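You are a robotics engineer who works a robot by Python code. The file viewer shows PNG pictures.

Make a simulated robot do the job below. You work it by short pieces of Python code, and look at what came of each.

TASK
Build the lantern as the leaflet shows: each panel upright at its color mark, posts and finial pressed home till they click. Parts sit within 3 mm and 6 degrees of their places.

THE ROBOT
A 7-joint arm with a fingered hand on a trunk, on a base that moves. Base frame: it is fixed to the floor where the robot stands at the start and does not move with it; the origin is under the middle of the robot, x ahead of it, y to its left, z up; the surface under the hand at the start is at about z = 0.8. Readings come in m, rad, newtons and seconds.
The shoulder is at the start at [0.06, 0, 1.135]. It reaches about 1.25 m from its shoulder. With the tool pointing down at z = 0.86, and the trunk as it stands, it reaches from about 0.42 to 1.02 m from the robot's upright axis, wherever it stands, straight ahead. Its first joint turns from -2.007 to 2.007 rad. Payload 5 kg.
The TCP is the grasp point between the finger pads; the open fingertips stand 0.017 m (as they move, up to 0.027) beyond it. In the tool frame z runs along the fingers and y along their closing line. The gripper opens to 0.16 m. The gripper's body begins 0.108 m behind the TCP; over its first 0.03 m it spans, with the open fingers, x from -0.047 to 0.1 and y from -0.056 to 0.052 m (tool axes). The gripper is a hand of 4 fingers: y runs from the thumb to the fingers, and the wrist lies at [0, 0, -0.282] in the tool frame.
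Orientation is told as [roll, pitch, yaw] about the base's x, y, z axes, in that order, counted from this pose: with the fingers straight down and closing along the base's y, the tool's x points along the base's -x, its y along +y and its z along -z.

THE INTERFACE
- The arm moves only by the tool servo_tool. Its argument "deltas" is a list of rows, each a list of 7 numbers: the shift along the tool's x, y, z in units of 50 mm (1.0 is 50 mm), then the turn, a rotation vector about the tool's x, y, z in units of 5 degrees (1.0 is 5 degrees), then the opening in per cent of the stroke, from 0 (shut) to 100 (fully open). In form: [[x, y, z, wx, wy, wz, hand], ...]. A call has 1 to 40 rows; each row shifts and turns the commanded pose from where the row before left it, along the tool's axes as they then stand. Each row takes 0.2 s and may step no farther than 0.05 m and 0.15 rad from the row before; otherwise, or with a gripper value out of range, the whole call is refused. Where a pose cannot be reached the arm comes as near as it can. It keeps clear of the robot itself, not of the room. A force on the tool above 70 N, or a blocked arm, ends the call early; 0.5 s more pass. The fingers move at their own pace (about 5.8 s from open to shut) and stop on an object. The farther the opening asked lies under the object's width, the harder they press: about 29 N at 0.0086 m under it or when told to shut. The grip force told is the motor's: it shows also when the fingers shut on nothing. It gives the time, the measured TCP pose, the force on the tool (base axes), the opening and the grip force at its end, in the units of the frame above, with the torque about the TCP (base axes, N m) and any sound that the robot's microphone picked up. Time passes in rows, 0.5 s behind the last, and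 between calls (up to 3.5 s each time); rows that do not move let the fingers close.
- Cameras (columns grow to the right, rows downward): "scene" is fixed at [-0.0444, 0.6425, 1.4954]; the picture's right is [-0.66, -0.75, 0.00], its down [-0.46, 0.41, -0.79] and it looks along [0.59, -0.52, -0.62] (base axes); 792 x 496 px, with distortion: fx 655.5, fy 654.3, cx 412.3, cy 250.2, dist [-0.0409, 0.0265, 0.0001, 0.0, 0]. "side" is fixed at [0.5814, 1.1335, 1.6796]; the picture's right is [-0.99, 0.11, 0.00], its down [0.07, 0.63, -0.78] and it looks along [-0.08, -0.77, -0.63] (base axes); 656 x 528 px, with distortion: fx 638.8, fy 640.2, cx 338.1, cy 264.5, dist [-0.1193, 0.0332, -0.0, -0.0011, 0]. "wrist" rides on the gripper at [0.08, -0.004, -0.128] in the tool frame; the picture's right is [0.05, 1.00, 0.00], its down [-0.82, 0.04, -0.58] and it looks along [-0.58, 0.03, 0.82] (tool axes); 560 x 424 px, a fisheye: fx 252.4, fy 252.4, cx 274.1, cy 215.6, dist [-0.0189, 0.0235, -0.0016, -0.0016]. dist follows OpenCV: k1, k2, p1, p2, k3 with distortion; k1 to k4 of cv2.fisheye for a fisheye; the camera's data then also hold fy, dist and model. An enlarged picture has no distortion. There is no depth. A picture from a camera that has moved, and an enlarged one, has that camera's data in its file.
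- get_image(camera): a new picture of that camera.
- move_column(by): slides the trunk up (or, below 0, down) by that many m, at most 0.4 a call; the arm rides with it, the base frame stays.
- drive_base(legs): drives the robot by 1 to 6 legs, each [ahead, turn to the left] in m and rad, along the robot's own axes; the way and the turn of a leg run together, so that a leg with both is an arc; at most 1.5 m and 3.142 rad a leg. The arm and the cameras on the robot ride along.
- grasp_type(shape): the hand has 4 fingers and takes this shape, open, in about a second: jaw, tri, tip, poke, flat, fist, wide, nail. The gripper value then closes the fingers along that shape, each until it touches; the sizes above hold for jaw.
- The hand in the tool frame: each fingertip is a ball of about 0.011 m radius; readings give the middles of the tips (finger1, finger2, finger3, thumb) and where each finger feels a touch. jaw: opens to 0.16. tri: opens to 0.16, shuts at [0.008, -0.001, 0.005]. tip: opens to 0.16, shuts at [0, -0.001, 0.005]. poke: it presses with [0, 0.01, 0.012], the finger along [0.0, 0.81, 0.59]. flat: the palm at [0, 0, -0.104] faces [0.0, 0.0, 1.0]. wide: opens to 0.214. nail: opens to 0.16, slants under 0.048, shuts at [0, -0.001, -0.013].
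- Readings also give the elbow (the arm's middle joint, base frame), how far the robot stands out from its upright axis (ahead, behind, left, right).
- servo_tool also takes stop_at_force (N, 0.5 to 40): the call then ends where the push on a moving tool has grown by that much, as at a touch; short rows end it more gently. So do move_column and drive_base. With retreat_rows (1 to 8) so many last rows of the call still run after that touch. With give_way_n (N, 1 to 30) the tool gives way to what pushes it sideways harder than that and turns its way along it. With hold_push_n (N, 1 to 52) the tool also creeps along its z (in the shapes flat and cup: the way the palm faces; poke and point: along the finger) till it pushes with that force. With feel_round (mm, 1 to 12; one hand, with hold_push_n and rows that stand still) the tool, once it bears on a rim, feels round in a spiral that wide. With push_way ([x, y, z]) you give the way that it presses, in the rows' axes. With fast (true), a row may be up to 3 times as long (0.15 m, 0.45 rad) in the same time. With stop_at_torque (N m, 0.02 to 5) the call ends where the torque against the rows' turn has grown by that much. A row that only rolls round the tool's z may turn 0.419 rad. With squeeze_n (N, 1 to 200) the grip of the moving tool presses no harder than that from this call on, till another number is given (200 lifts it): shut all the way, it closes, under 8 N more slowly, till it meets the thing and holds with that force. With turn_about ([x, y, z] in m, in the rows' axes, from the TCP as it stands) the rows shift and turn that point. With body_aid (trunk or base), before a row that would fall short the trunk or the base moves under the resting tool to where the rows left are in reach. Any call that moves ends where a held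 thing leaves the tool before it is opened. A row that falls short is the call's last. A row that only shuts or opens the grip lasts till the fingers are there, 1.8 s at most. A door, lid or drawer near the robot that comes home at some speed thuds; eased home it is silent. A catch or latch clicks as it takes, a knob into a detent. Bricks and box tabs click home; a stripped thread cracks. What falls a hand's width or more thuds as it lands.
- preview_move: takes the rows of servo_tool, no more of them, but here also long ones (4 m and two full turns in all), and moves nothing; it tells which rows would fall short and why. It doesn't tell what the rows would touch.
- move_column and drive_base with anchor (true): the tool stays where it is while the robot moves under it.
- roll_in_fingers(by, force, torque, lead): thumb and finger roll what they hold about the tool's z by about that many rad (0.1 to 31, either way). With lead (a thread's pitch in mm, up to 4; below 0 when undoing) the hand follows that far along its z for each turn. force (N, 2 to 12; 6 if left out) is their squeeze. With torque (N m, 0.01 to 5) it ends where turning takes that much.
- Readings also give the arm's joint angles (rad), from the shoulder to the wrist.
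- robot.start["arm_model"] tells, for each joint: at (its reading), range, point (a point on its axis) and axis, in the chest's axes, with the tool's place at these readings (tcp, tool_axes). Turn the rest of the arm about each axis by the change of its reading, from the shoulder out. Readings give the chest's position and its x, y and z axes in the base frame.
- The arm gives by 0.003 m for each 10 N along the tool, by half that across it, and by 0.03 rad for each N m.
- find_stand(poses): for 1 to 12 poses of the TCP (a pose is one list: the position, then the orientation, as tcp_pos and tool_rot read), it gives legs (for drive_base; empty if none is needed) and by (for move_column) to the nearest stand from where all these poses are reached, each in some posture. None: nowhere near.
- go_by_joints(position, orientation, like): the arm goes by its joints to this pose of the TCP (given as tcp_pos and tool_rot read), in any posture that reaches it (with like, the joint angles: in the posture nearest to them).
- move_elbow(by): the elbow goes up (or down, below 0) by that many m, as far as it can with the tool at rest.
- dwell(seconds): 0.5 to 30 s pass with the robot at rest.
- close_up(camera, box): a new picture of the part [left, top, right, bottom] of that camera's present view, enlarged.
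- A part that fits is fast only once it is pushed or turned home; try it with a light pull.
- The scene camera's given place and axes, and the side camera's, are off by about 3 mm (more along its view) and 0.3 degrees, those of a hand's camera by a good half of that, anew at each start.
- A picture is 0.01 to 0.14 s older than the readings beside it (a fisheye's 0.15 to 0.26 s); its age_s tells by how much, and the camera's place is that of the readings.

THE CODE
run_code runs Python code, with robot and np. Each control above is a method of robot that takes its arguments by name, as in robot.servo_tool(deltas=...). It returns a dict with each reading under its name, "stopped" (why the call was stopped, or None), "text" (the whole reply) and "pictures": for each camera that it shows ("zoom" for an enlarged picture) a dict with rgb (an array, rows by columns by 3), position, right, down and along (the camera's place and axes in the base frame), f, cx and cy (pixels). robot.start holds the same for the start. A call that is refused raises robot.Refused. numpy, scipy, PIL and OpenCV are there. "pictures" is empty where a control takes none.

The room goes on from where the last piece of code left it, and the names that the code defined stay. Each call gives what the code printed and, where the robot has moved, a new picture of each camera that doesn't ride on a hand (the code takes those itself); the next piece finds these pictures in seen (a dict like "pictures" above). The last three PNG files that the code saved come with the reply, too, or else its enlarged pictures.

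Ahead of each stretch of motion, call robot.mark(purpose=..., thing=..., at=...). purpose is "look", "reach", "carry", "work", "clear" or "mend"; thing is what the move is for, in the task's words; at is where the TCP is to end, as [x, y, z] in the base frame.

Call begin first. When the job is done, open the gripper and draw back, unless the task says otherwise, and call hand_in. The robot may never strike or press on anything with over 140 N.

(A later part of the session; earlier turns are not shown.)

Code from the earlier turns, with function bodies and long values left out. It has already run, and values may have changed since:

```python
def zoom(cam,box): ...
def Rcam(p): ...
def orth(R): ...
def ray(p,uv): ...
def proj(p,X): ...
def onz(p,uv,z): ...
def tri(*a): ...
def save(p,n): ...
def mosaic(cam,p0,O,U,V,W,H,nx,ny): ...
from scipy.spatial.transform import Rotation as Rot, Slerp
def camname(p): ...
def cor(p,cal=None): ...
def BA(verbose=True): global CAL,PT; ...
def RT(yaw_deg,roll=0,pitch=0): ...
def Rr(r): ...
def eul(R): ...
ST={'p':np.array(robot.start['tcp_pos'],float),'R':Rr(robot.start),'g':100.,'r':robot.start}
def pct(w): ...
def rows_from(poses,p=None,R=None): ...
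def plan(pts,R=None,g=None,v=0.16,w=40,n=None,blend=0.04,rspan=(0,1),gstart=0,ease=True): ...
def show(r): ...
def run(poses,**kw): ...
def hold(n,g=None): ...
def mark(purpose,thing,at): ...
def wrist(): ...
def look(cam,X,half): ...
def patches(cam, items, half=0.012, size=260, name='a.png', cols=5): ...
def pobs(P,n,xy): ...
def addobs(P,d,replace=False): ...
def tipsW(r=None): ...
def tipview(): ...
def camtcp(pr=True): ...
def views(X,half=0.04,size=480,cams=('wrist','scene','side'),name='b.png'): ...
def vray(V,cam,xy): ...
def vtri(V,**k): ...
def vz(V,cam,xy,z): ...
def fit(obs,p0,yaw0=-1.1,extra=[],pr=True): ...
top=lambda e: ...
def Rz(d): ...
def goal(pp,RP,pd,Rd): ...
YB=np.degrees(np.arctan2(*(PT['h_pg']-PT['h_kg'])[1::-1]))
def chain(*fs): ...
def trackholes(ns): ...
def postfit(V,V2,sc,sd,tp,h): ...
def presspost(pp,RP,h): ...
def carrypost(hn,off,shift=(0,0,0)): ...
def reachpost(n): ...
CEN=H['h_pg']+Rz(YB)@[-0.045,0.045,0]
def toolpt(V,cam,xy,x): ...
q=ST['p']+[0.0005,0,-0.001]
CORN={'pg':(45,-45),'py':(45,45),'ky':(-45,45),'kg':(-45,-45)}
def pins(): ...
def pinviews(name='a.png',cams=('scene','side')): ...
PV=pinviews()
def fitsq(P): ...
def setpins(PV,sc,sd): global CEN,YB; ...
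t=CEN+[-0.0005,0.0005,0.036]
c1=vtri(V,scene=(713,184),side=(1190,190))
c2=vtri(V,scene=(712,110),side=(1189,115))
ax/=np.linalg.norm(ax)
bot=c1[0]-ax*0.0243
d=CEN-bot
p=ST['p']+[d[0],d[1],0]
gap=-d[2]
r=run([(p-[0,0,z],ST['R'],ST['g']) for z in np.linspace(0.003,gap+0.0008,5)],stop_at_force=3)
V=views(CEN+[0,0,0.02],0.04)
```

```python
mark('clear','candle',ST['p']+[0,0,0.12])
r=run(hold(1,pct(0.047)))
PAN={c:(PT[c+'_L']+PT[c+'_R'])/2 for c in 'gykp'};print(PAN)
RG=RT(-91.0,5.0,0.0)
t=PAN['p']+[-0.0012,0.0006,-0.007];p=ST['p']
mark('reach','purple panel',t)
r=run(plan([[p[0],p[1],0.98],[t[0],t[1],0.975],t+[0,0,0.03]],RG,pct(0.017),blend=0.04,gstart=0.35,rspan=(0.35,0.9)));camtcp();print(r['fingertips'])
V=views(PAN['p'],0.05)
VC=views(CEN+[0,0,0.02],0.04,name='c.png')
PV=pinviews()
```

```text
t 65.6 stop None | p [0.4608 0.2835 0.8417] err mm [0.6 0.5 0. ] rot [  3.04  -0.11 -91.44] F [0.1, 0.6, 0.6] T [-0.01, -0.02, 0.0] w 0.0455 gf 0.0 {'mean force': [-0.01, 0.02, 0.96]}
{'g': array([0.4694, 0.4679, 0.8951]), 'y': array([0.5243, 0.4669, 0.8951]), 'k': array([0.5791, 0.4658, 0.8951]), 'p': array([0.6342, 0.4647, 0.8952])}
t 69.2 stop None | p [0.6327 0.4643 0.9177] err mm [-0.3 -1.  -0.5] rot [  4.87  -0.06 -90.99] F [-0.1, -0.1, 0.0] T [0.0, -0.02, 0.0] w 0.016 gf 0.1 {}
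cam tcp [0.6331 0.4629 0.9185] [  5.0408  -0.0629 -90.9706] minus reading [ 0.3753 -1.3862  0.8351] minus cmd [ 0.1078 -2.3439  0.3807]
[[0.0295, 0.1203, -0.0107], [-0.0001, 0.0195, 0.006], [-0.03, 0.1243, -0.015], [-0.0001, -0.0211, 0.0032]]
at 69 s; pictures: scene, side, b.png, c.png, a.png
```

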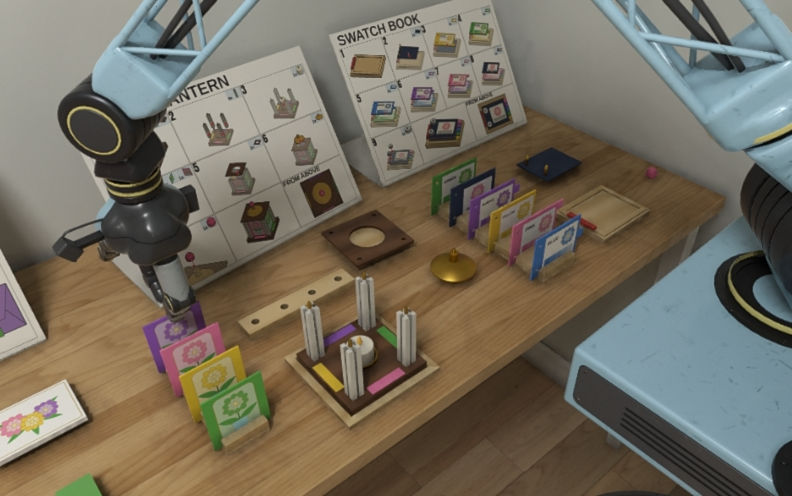

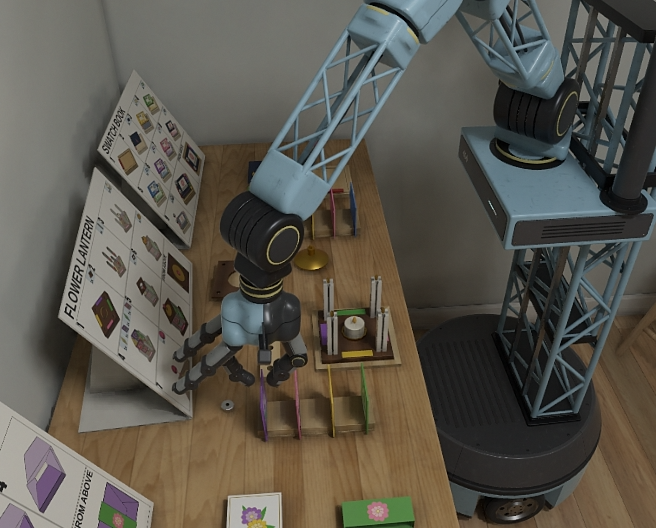

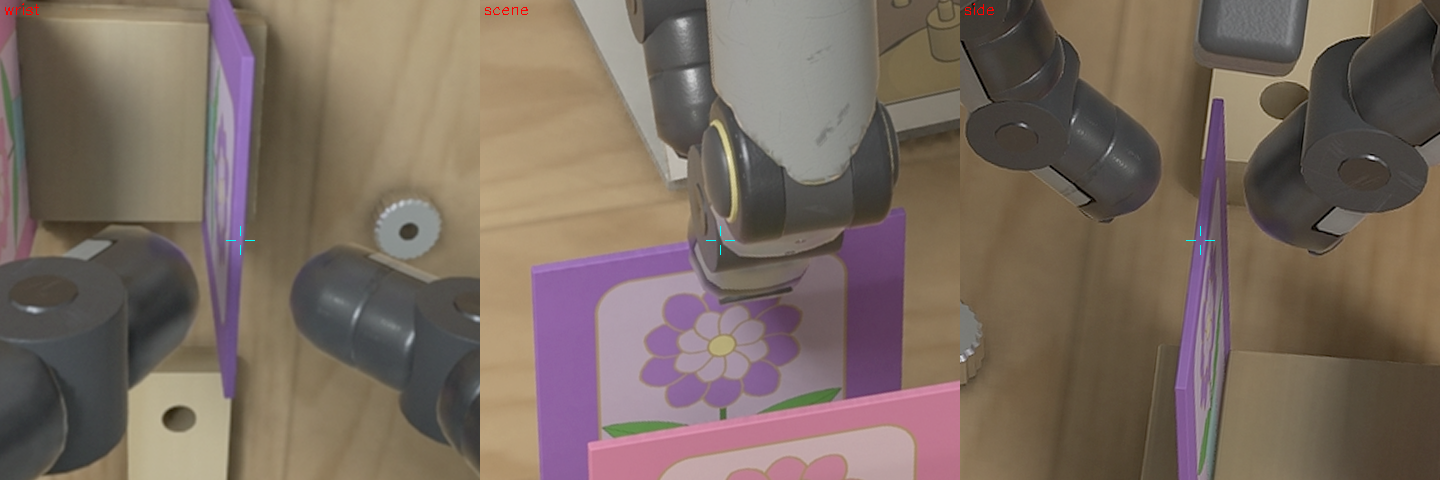

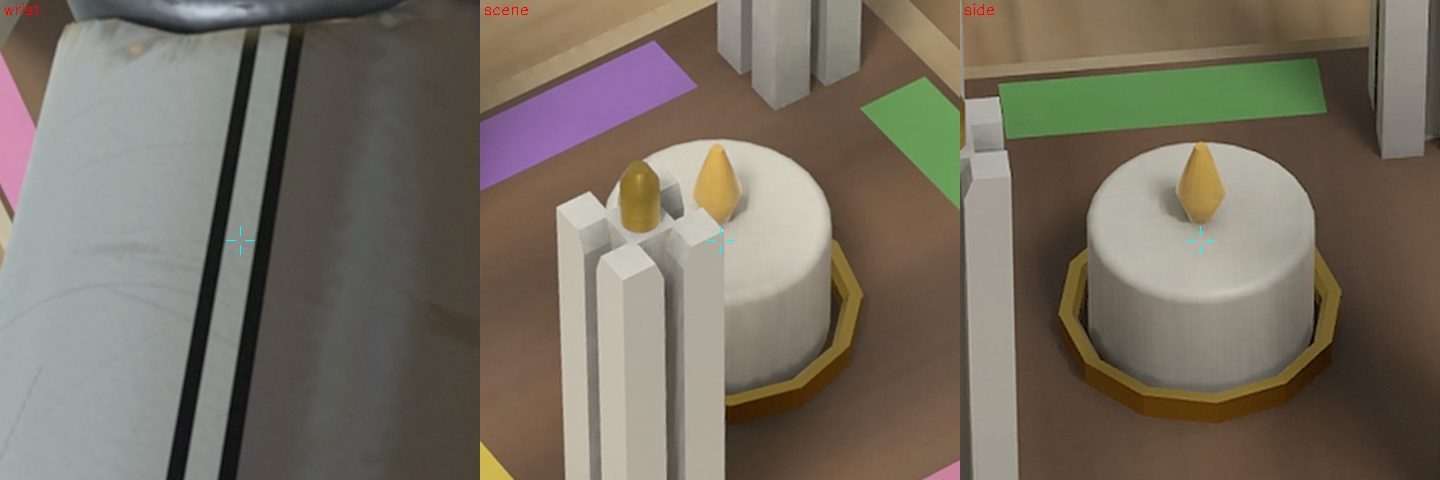

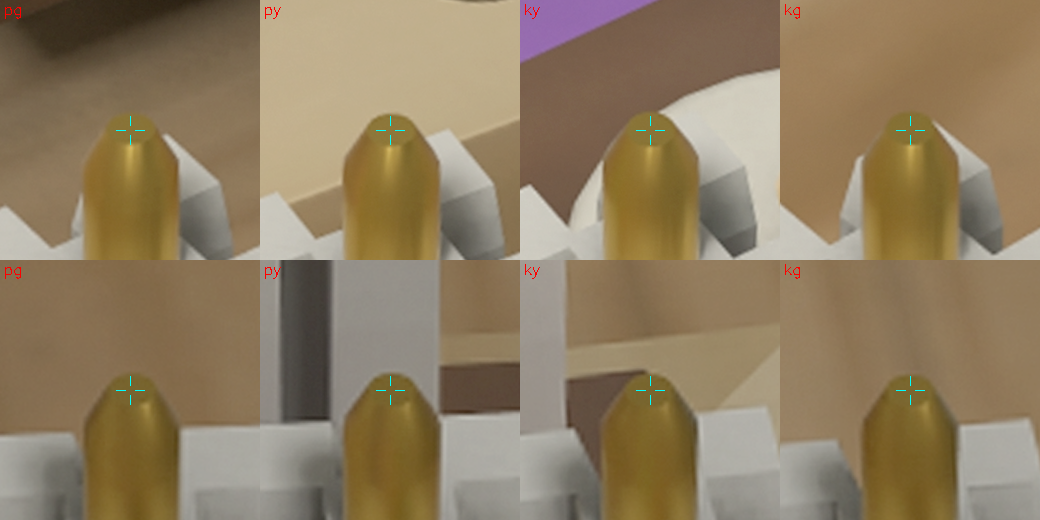

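```python
t=t+[0.0005,0.001,0]
r=run(plan([t],n=3));camtcp()
V=views(PAN['p']-[0,0,0.012],0.03,name='a.png')
r=run(hold(1,0),squeeze_n=15);camtcp();print(r['fingertips'])
V=views(PAN['p']-[0,0,0.03],0.065)
```

```text
t 70.2 stop None | p [0.6341 0.4655 0.8884] err mm [ 0.6 -0.8  0.2] rot [  4.87  -0.06 -90.99] F [-0.4, 0.0, 0.6] T [-0.02, 0.0, 0.0] w 0.016 gf 0.0 {}
cam tcp [0.6338 0.4662 0.8893] [  5.1007   0.0346 -90.9175] minus reading [-0.3134  0.7409  0.9145] minus cmd [ 0.3191 -0.0167  1.1601]
t 71.8 stop None | p [0.6343 0.4655 0.8883] err mm [ 0.8 -0.8  0.1] rot [  4.87  -0.06 -90.99] F [0.1, 0.0, -0.1] T [0.03, 0.01, 0.0] w 0.0001 gf 15.2 {'mean force': [0.09, 0.24, 0.03], 'touch': [None, [0.0002, 0.0025, 0.005], None, [0.0001, -0.0005, 0.0044]]}
cam tcp [0.634  0.4663 0.8892] [  5.1101   0.0476 -90.9176] minus reading [-0.2924  0.7694  0.8988] minus cmd [0.5402 0.0118 1.0444]
[[0.0306, 0.111, -0.0037], [-0.0006, 0.0087, 0.0057], [-0.0293, 0.1131, -0.005], [-0.0002, -0.0105, 0.0032]]
at 72 s; pictures: scene, side, a.png, b.png
```

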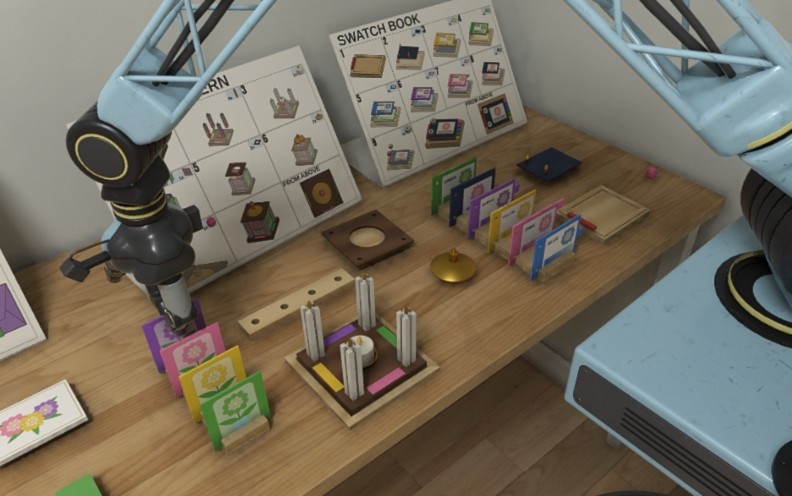

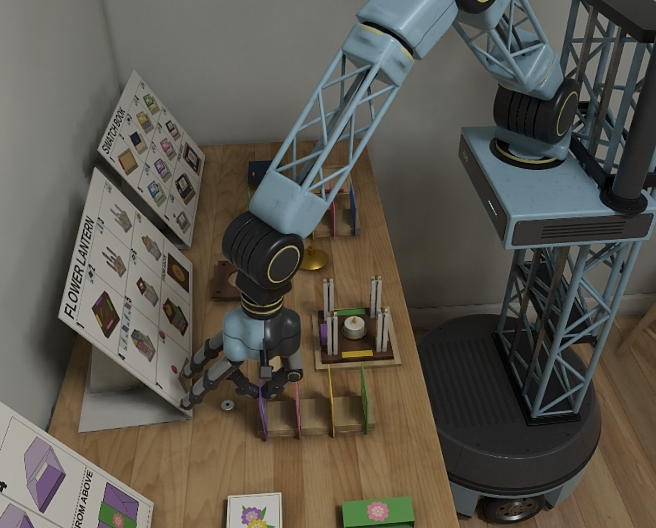

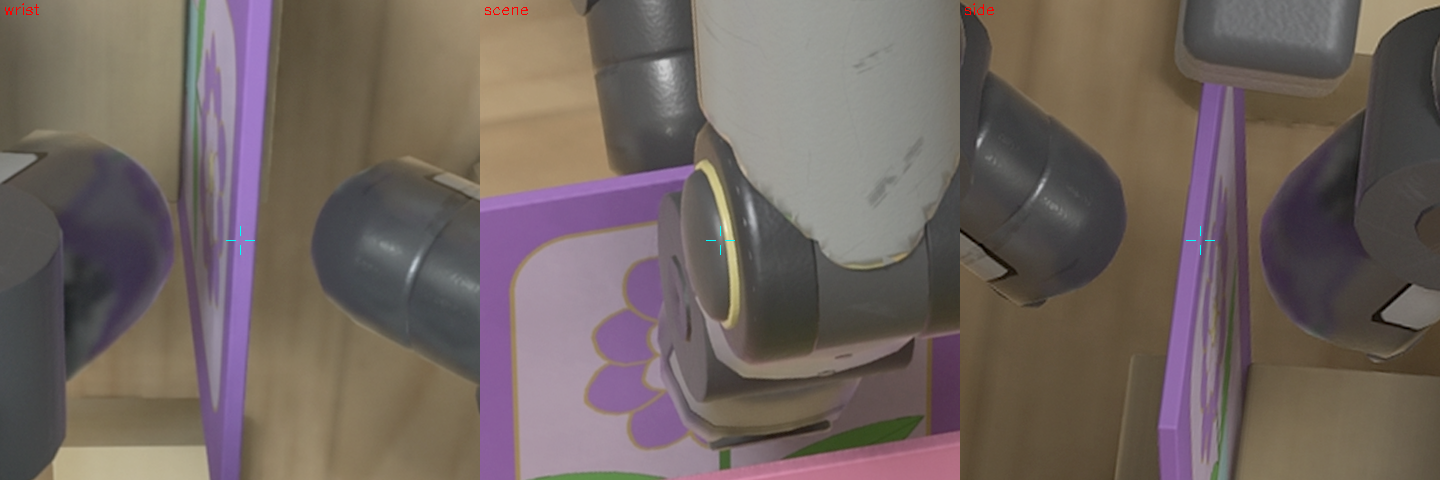

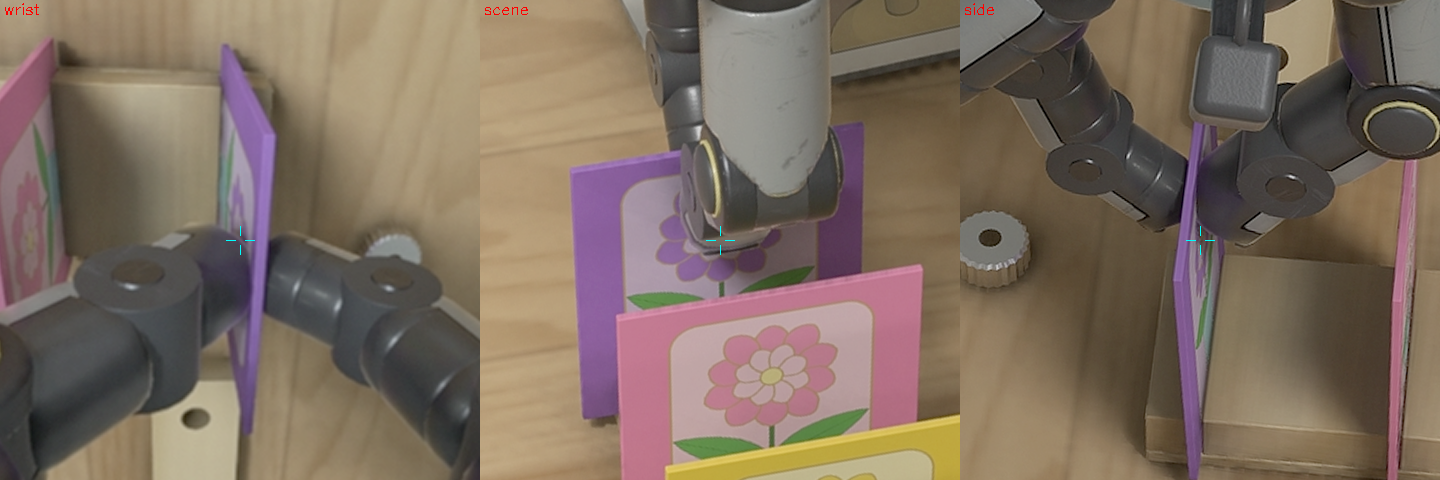

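```python
SLOT={'p':((45,0),0),'k':((-45,0),0),'y':((0,45),90),'g':((0,-45),90)}
NAME={'p':'purple panel','k':'pink panel','y':'yellow panel','g':'green panel'}
def slot(c):
    (a,b),yw=SLOT[c];return CEN+Rz(YB)@[a/1000,b/1000,0],Rz(YB+yw)
PW,PH=0.0398,0.0888
def panviews(pb,R,half=0.016,size=320,cams=('scene','side','wrist'),name='a.png'):
    items={'b+':pb+R@[0,PW,0],'b-':pb+R@[0,-PW,0],'t+':pb+R@[0,PW,PH],'t-':pb+R@[0,-PW,PH]}
    out={};ims=[]
    for i,c in enumerate(cams):
        P=patches(c,items,half=half,size=size,name=None)
        for n in P: P[n]['c']=P[n]['c']+[0,size*i];out[c+n]=P[n]
        row=np.zeros((size,4*size,3),np.uint8);im=np.hstack([P[n]['im'] for n in P]);row[:,:im.shape[1]]=im;ims.append(row)
    save(np.vstack(ims),name);return out
def carrypanel(c,yaw,n=None,roll=5.0,off=(0.0008,0.0003,0),zb=0.924):
    s,Rs=slot(c);mark('carry',NAME[c],s+[0,0,0.082])
    p=ST['p'].copy();tg=np.r_[s[:2],zb+0.082]-off
    r=run(chain(lambda:plan([p+[0,0,0.022]],n=3,ease=False),lambda:plan([[p[0],p[1],1.025],[tg[0],tg[1],1.025],tg],RT(yaw+YB,roll,0),blend=0.03,v=0.14,n=n,rspan=(0.3,0.92))));camtcp();print(r['fingertips'])
    return panviews(np.r_[s[:2],zb],Rs)
V=carrypanel('p',-90)
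```

```text
t 75.7 stop None | p [0.5067 0.28   1.0064] err mm [ 0.3 -1.4  0.4] rot [  4.98   0.   -90.99] F [0.2, -0.3, 0.0] T [-0.03, -0.01, -0.01] w 0.0001 gf 15.2 {'touch': [None, [0.0003, 0.0014, 0.0049], None, [0.0006, 0.0004, 0.0055]]}
cam tcp [0.506  0.2801 1.0053] [  4.9918   0.075  -90.9055] minus reading [-0.7371  0.1375 -1.0711] minus cmd [-0.4315 -1.2731 -0.6711]
[[0.0295, 0.0952, 0.0041], [-0.0006, 0.0087, 0.0057], [-0.0303, 0.094, 0.0043], [-0.0002, -0.0105, 0.0032]]
at 76 s; pictures: scene, side, a.png
```

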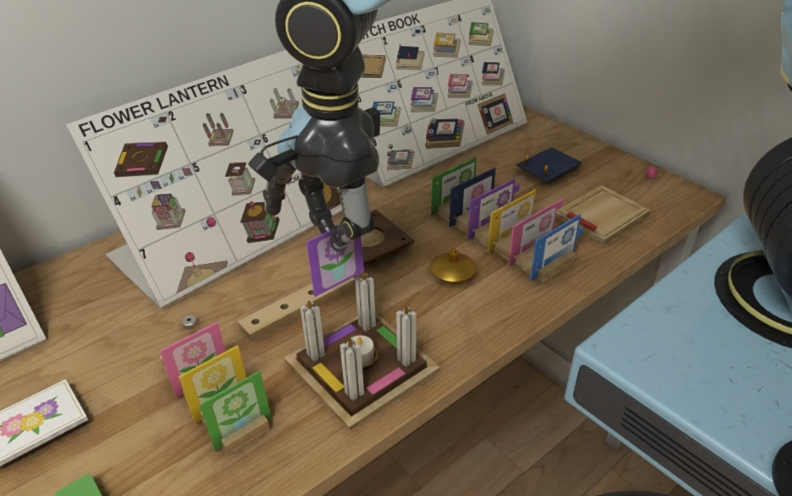

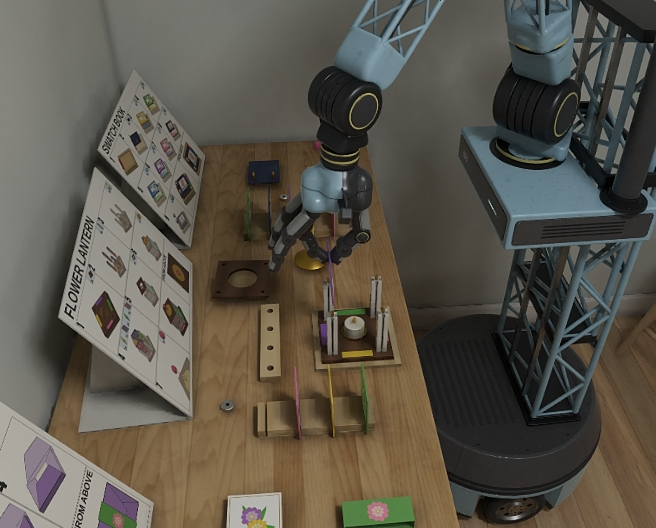

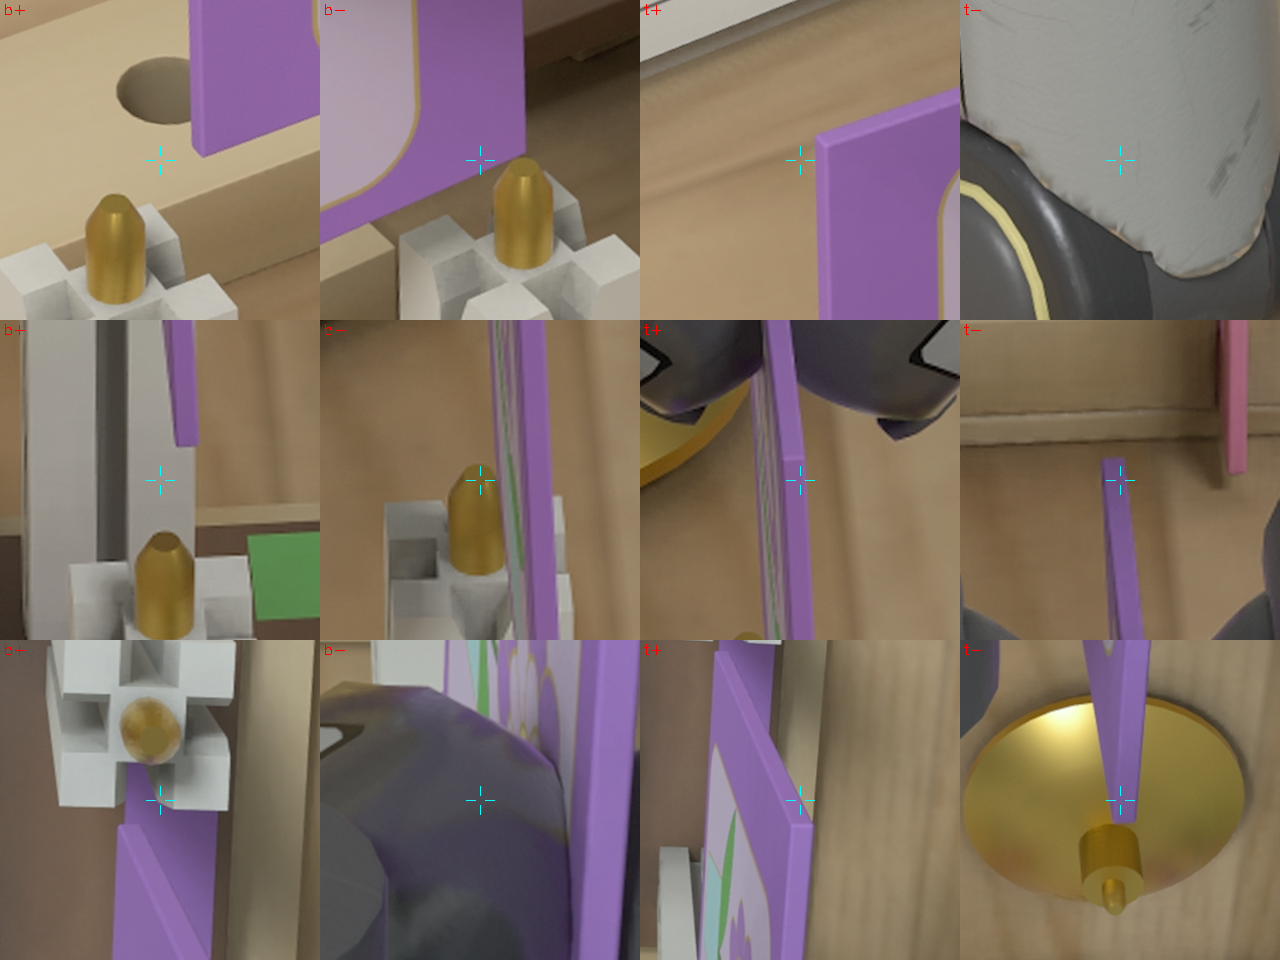

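```python
def panfit(V,L,c):
    s,Rs=slot(c)
    obs=[(V,k,xy,(1.2*f,39.8 if k[-1]=='+' else -39.8,88.8 if k[-2]=='t' else 0)) for k,xy,f in L]
    pp,RP=fit(obs,np.r_[s[:2],0.92],yaw0=YB+SLOT[c][1])
    print('in slot frame mm',Rs.T@(pp-s)*1000,'deg',Rot.from_matrix(Rs.T@RP).as_euler('xyz',degrees=True));return pp,RP
pp,RP=panfit(V,[('sceneb+',(204,157),-1),('sceneb-',(526,150),-1),('scenet+',(821,141),0),('sideb+',(187,446),0),('sidet+',(794,458),0),('sidet-',(1112,459),0)],'p')
s,Rs=slot('p')
q,Q=goal(pp,RP,np.r_[s[:2],0.9115],Rs);print(q,eul(Q))
r=run(plan([[q[0],q[1],q[2]+0.007],q],Q,n=4,rspan=(0,.6),blend=0.003));camtcp()
V=panviews(np.r_[s[:2],0.9115],Rs)
```

```text
pos [0.5047 0.2787 0.9256] rot deg [-0.4387  1.8945 -0.8884] extra [] res [0.54 0.24 0.21 0.44 0.24 0.76]
in slot frame mm [ -2.3906  -3.0597 106.3673] deg [-0.4387  1.8945  0.2522]
[0.5062 0.2839 0.9919] [  6.8925   0.447  -91.3927]
t 77.0 stop None | p [0.5066 0.2826 0.9922] err mm [ 0.4 -1.3  0.3] rot [  6.82   0.63 -91.33] F [-0.4, -0.2, 0.6] T [-0.01, 0.0, -0.01] w 0.0001 gf 14.4 {'touch': [None, [0.0008, 0.0019, 0.0053], None, [-0.0006, -0.0012, 0.0045]]}
cam tcp [0.5067 0.2833 0.9925] [  6.8847   0.6953 -91.1517] minus reading [0.1398 0.6708 0.3381] minus cmd [ 0.5537 -0.5812  0.5905]
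at 77 s; pictures: scene, side, a.png
```

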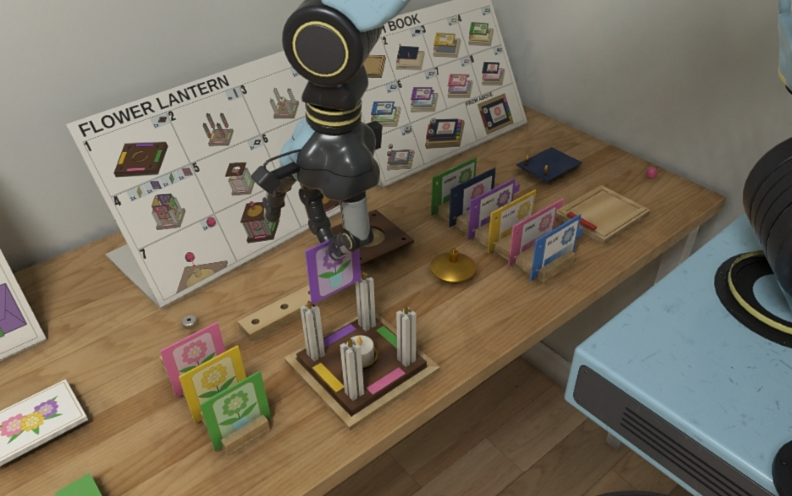

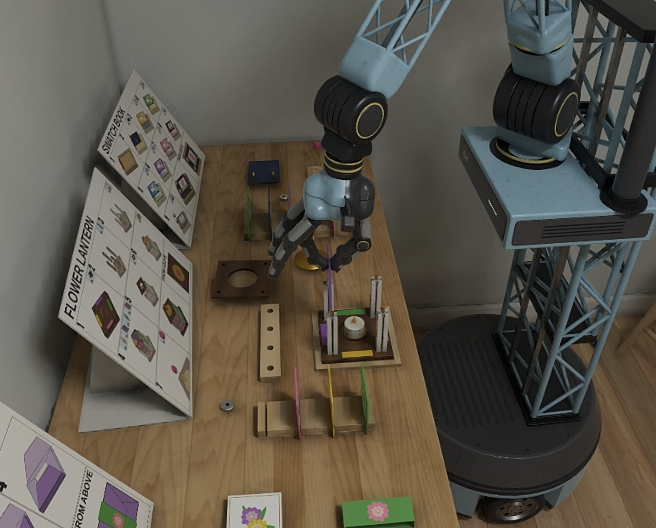

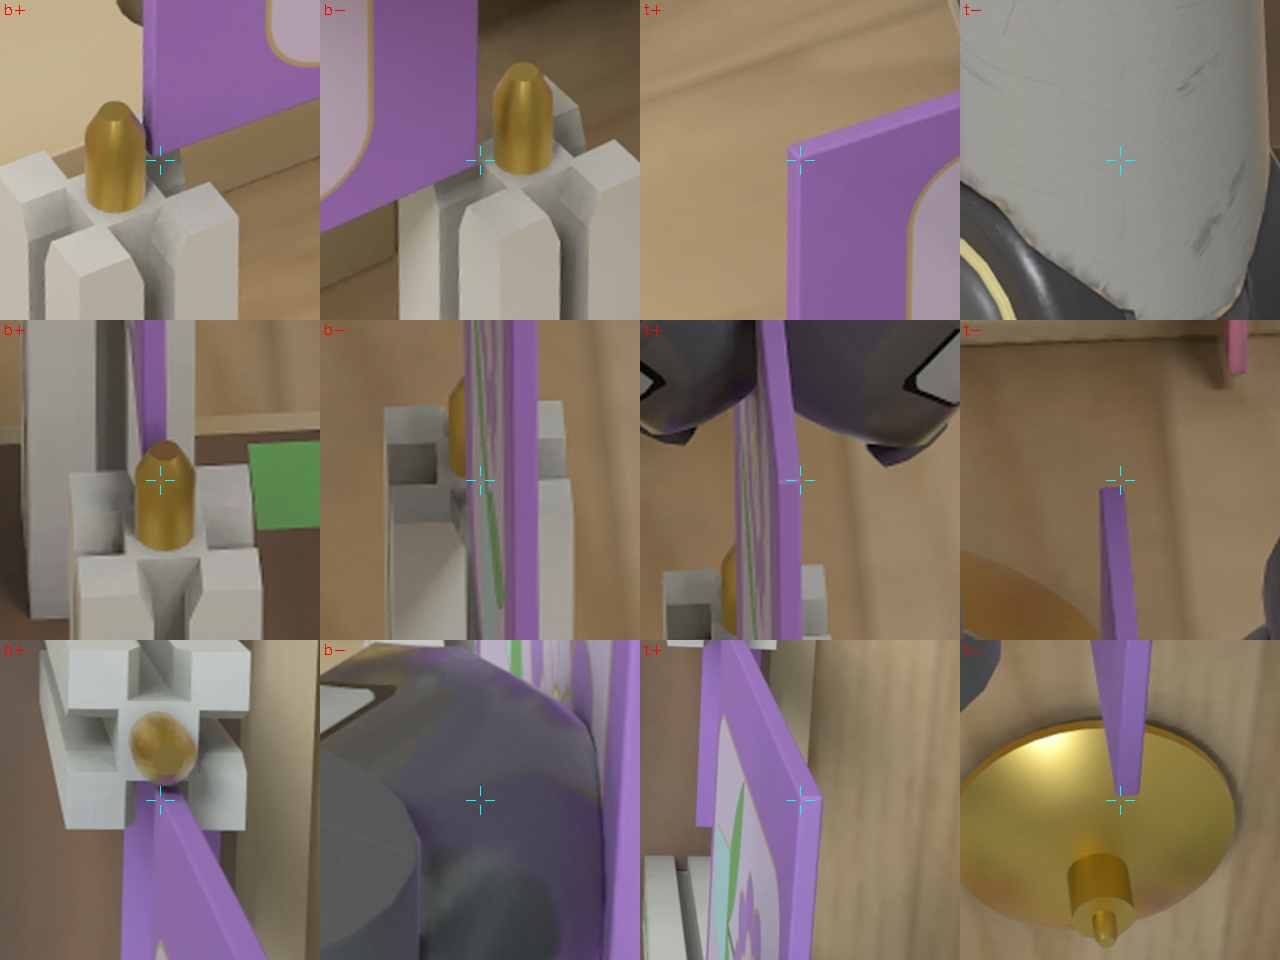

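```python
pp,RP=panfit(V,[('sceneb+',(155,155),-1),('sceneb-',(476,164),-1),('scenet+',(794,151),0),('sidet+',(789,481),0),('sidet-',(1110,489),0),('wristb+',(161,793),0)],'p')
def slide(pp,RP,c,lat=None):
    s,Rs=slot(c);d=s-pp;gap=-d[2];d[2]=0
    if lat is not None: d=np.array(lat,float)
    p=ST['p']+d;mark('carry',NAME[c],p-[0,0,gap])
    zs=[0.0015,0.004,0.007]+list(np.linspace(0.011,gap-0.002,17))+[gap+0.0008]
    r=run([(p-[0,0,z],ST['R'],0) for z in zs],stop_at_force=4)
    if r['stopped']: ST['p'][:2]=p[:2]
    camtcp();return panviews(s,Rs)
V=slide(pp,RP,'p',[-0.0007,-0.0004,0])
```

```text
pos [0.5078 0.2826 0.9118] rot deg [ 0.3454  0.2816 -1.052 ] extra [] res [0.77 0.17 0.19 0.25 0.68 0.54]
in slot frame mm [ 0.6334  0.8727 92.5551] deg [0.3454 0.2816 0.0887]
t 81.6 stop None | p [0.5051 0.2841 0.8994] err mm [-0.4  0.6  0.8] rot [  6.82   0.63 -91.33] F [-0.5, -1.0, 0.4] T [-0.01, -0.02, -0.01] w 0.0001 gf 15.2 {'touch': [None, [0.0002, 0.002, 0.005], None, [-0.0004, -0.0007, 0.0053]]}
cam tcp [0.5061 0.2835 0.9004] [  6.8503   0.5809 -91.2433] minus reading [ 1.0318 -0.6104  0.984 ] minus cmd [0.6457 0.0376 1.7915]
at 82 s; pictures: scene, side, a.png
```

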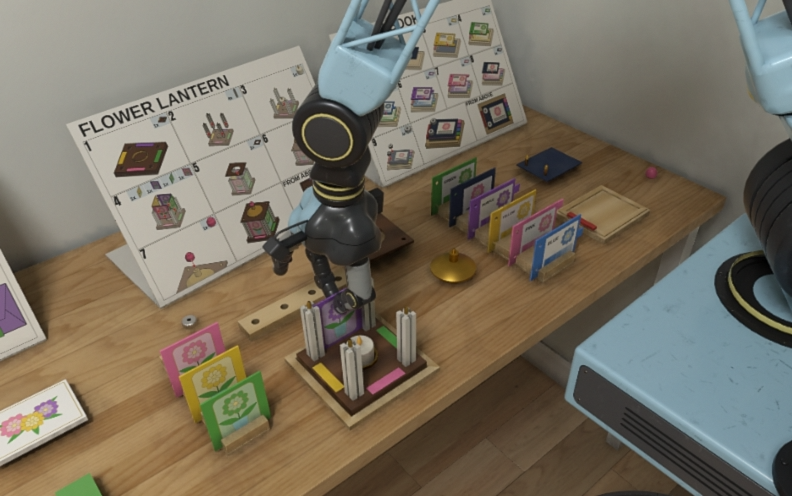

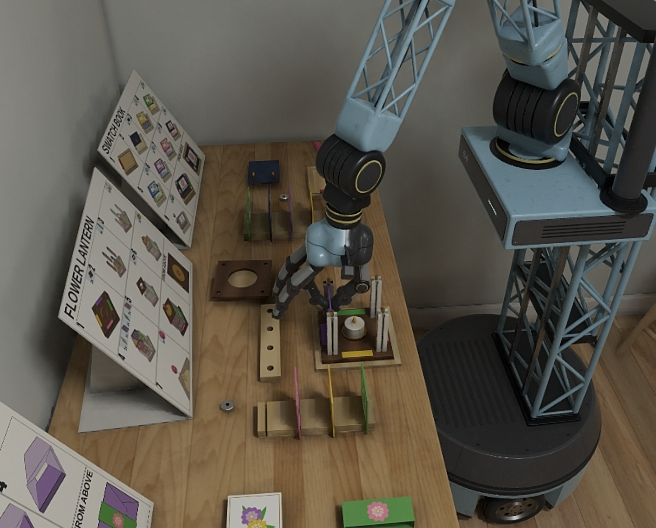

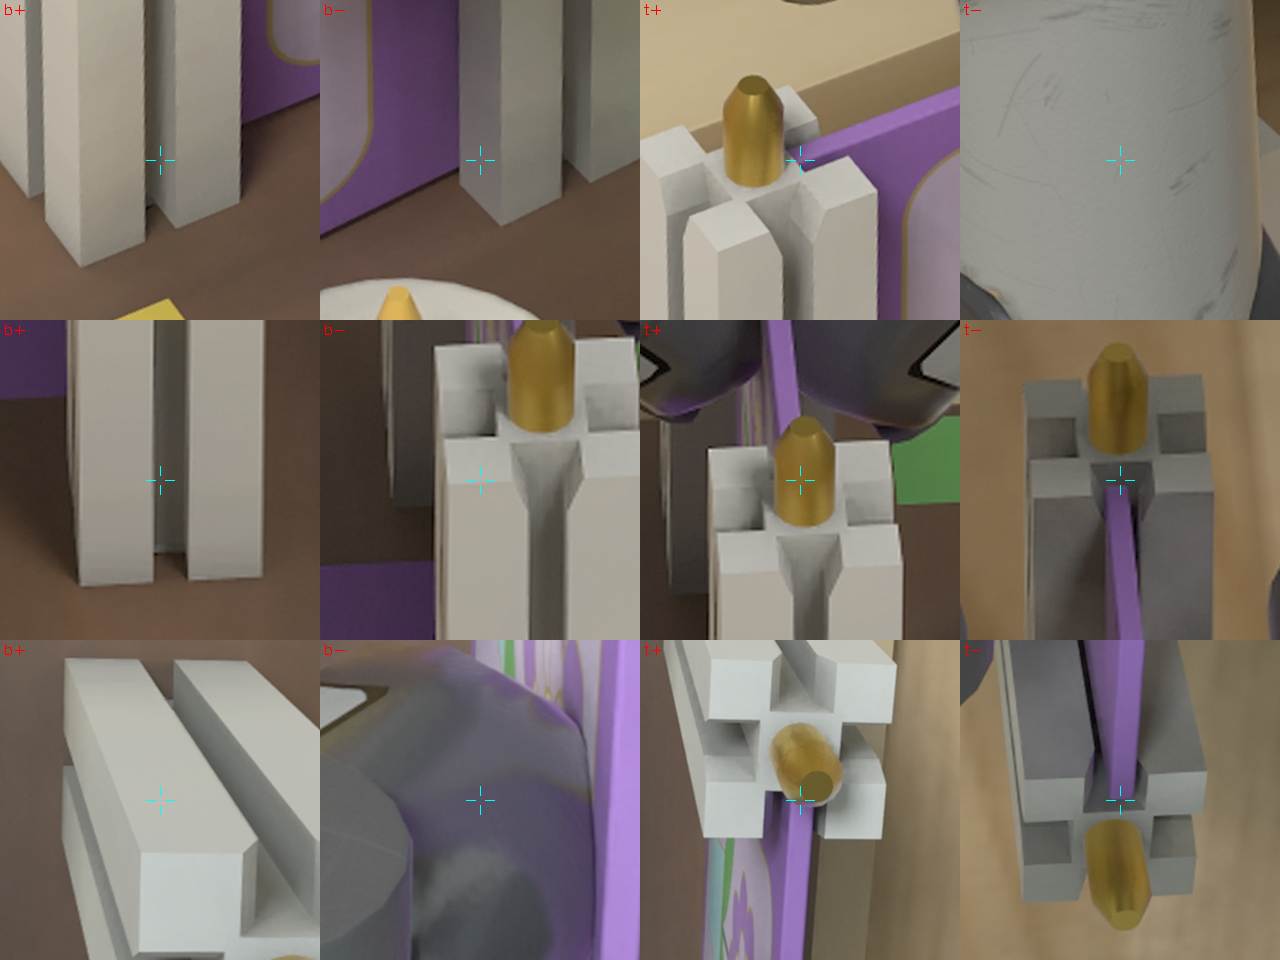

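```python
def reachpanel(c,prev,yaw,roll=7.0,n=None):
    mark('clear',NAME[prev],ST['p']+[0,0,0.05])
    r=run(hold(1,pct(0.017)))
    R=RT(yaw-1.0,roll,0);t=PAN[c]+[0,0,-0.012]-R@[0,0.0008,0.005]-np.array([0.0004,-0.0006,0.0008]);p=ST['p']
    mark('reach',NAME[c],t)
    r=run(plan([[p[0],p[1],0.975],[t[0],t[1],0.965],t],R,blend=0.03,rspan=(0.15,0.8),n=n));camtcp();print(r['fingertips'])
    return views(PAN[c]-[0,0,0.012],0.03)
V=reachpanel('k','p',-90)
PV=pinviews()
s,Rs=slot('k');p=ST['p']
pl=chain(lambda:plan([p+[0,0,0.022]],n=3,ease=False),lambda:plan([[p[0],p[1],1.025],[s[0],s[1],1.025],[s[0],s[1],1.006]],RT(90+YB,7,0),blend=0.03,n=30,rspan=(0.2,0.92)),lambda:plan([[s[0],s[1],0.9]],n=4))
print(len(pl),robot.preview_move(deltas=rows_from(pl))['text'])
```

```text
t 83.3 stop None | p [0.5052 0.2843 0.8995] err mm [-0.3  0.8  0.9] rot [  6.82   0.63 -91.21] F [-0.2, -0.3, 0.0] T [0.01, 0.0, -0.01] w 0.0186 gf 0.1 {'mean force': [-0.04, -0.32, 0.1]}
t 86.7 stop None | p [0.5783 0.4668 0.8857] err mm [ 1.   0.3 -1.5] rot [  6.93  -0.06 -90.81] F [0.7, 0.4, 0.3] T [-0.03, 0.0, 0.01] w 0.0186 gf 0.0 {}
cam tcp [0.5782 0.4675 0.8881] [  6.9906  -0.0629 -90.7415] minus reading [-0.0817  0.7147  2.4273] minus cmd [0.8808 1.0592 0.9201]
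[[0.0299, 0.1252, -0.0146], [0.0003, 0.019, 0.0066], [-0.0302, 0.1254, -0.0151], [-0.0002, -0.021, 0.0041]]
37 every row is in reach
fingertips at the last pose, as now bent (base frame): [[0.295, 0.256, 0.93], [0.398, 0.284, 0.897], [0.296, 0.316, 0.93], [0.438, 0.283, 0.894]]
at 87 s; pictures: scene, side, b.png, a.png
```

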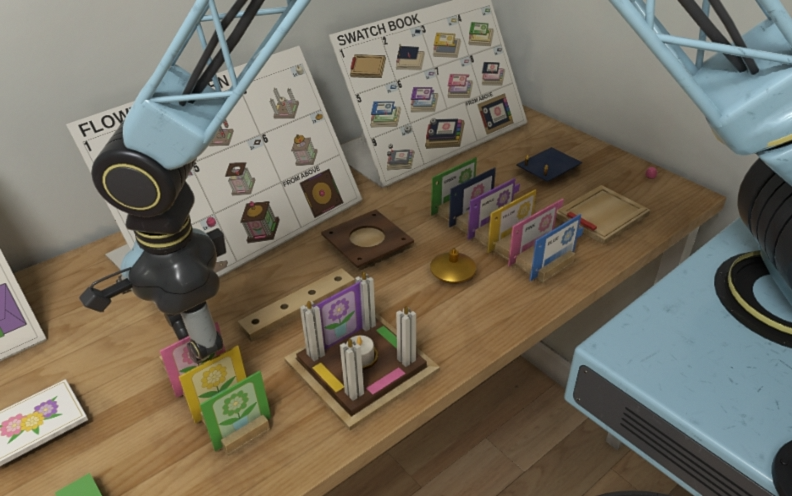

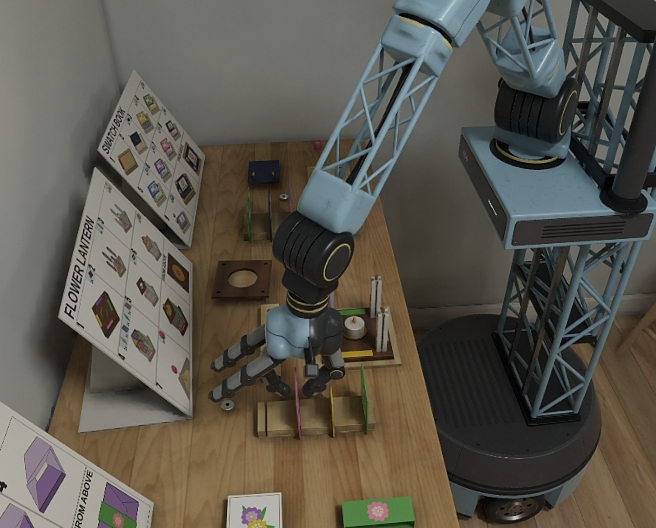

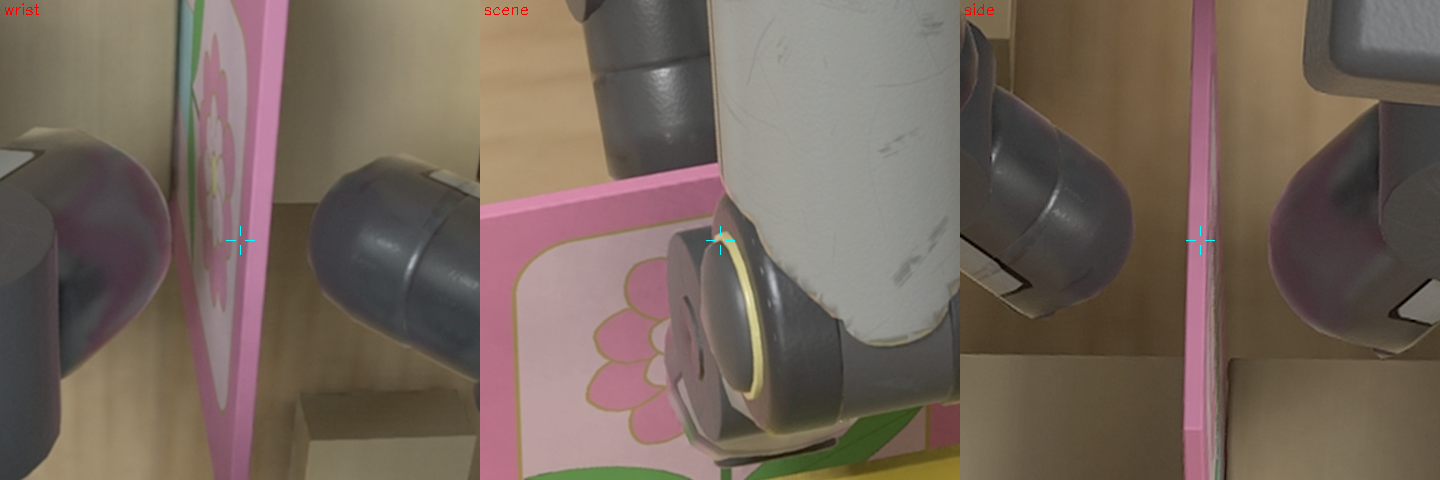

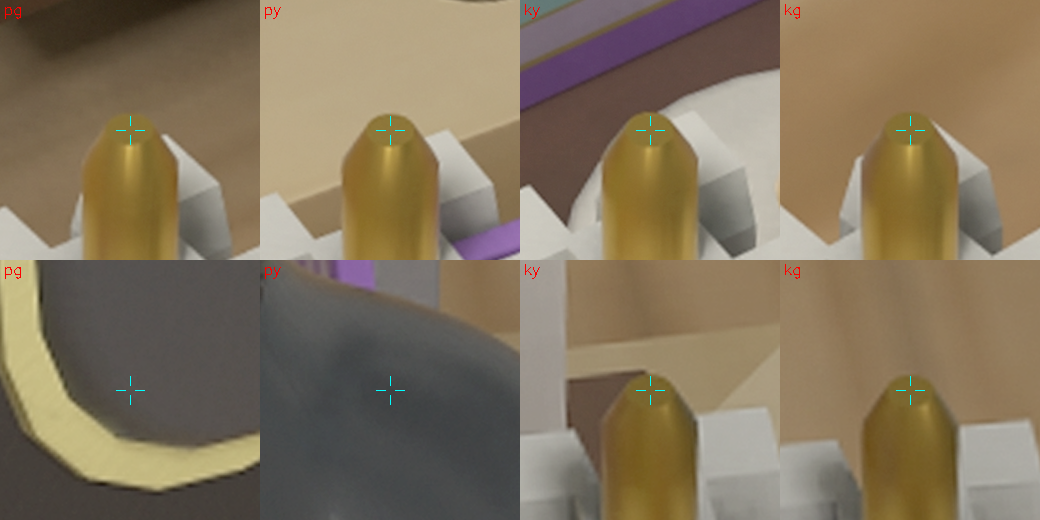

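```python
r=run(hold(1,0),squeeze_n=15);camtcp();print(r['fingertips'])
V=carrypanel('k',90,n=33,roll=7.0,off=np.array([-0.0007,0.0007,0.0015]));print(ST['r']['joint angles'])
```

```text
t 88.7 stop None | p [0.5783 0.4668 0.8858] err mm [ 1.   0.3 -1.4] rot [  6.93  -0.06 -90.81] F [-0.2, 0.6, 0.9] T [-0.02, 0.03, -0.02] w 0.0006 gf 15.0 {'mean force': [-0.29, -0.18, 0.12], 'touch': [None, [-0.0008, 0.0014, 0.0038], None, [-0.0008, -0.0016, 0.0045]]}
cam tcp [0.5782 0.4675 0.8881] [  6.9855  -0.0627 -90.746 ] minus reading [-0.0994  0.7138  2.3253] minus cmd [0.8631 1.0583 0.9181]
[[0.0298, 0.1085, -0.0021], [-0.0001, 0.009, 0.0049], [-0.0301, 0.1096, -0.0033], [0.0, -0.0109, 0.003]]
t 96.7 stop None | p [0.4182 0.2822 1.0041] err mm [ 0.3 -0.6 -0.4] rot [ 7.05 -0.17 88.87] F [-0.1, 0.3, 0.0] T [0.01, 0.03, -0.01] w 0.0006 gf 15.3 {'touch': [None, [0.0, 0.0011, 0.0045], None, [-0.0004, -0.0002, 0.0042]]}
cam tcp [0.4199 0.2822 1.0055] [ 7.1446 -0.1086 88.8473] minus reading [1.7229 0.024  1.4446] minus cmd [ 2.0107 -0.5783  1.0446]
[[0.0301, 0.0936, 0.005], [-0.0001, 0.009, 0.0049], [-0.0306, 0.0932, 0.0037], [0.0, -0.0109, 0.003]]
[-0.058, 0.278, 0.63, 2.218, -0.113, 0.796, -2.361]
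at 97 s; pictures: scene, side, a.png
```

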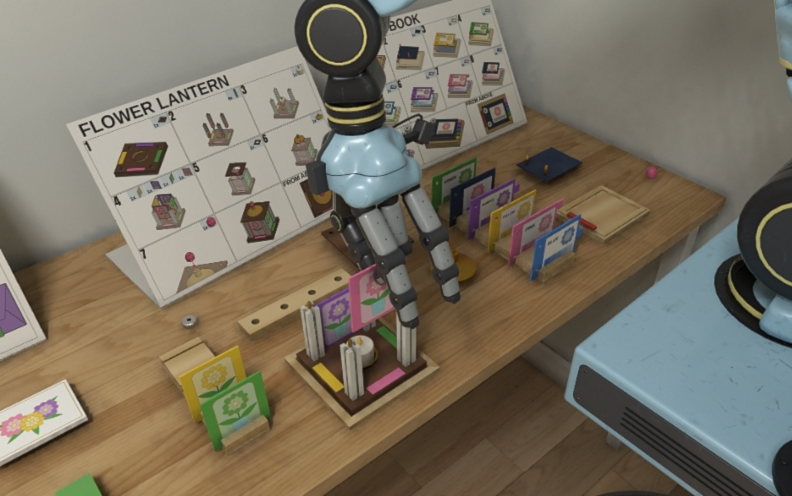

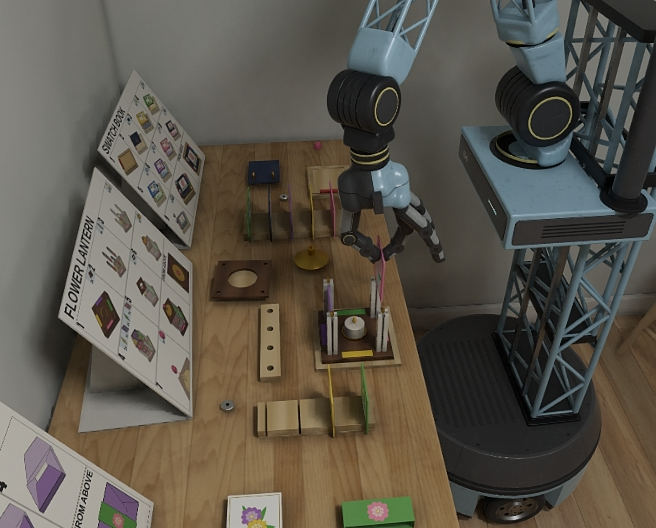

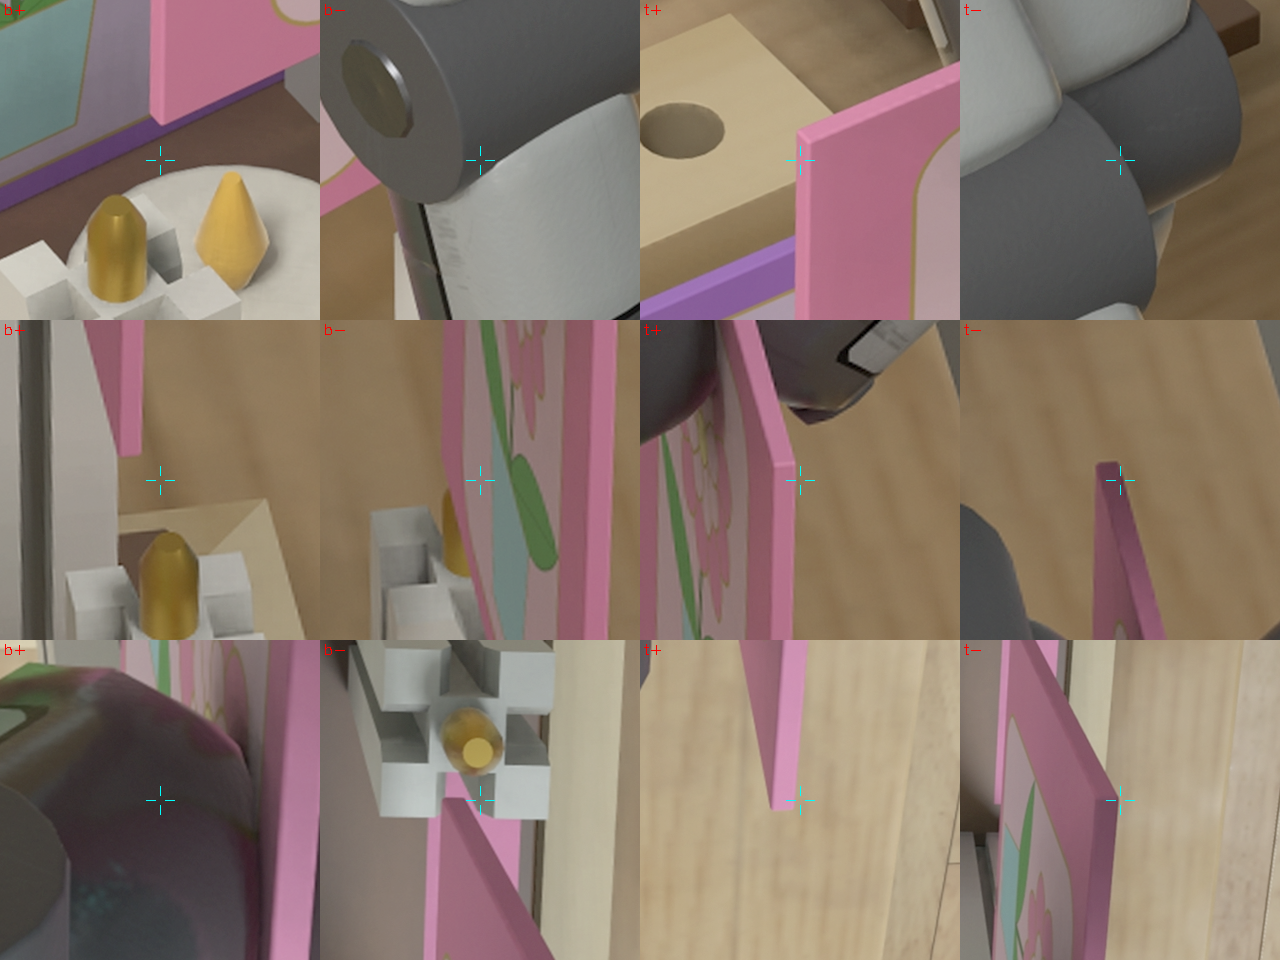

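```python
pp,RP=panfit(V,[('sceneb+',(163,125),-1),('scenet+',(803,137),0),('sideb+',(130,455),0),('sidet+',(785,465),0),('sidet-',(1107,463),0),('wristb-',(455,798),0),('wristt-',(1107,799),0),('wristt+',(784,810),0)],'k')
def align(pp,RP,c):
    s,Rs=slot(c)
    q,Q=goal(pp,RP,np.r_[s[:2],0.9115],Rs);print(q,eul(Q))
    r=run(plan([[q[0],q[1],q[2]+0.007],q],Q,n=4,rspan=(0,.6),blend=0.003));camtcp()
    return panviews(np.r_[s[:2],0.9115],Rs)
V=align(pp,RP,'k')
```

```text
pos [0.4201 0.2823 0.9262] rot deg [-0.2433 -0.9131 -1.1819] extra [] res [0.69 0.55 0.6  0.39 0.56 0.55 0.3  0.41]
in slot frame mm [  2.8787  -1.1762 106.9526] deg [-0.2433 -0.9131 -0.0413]
[0.4163 0.2837 0.9899] [ 7.9129 -0.244  88.9006]
t 97.8 stop None | p [0.418  0.2827 0.9896] err mm [ 1.7 -1.  -0.3] rot [ 7.73 -0.11 88.92] F [0.0, -0.6, 0.4] T [0.01, -0.02, -0.03] w 0.0 gf 15.1 {'touch': [None, [0.0004, 0.0003, 0.0037], None, [0.0002, -0.0015, 0.0045]]}
cam tcp [0.4188 0.2836 0.9892] [ 7.9018  0.0353 88.8875] minus reading [ 0.789   0.9258 -0.3833] minus cmd [ 2.4901 -0.0506 -0.6437]
at 98 s; pictures: scene, side, a.png
```

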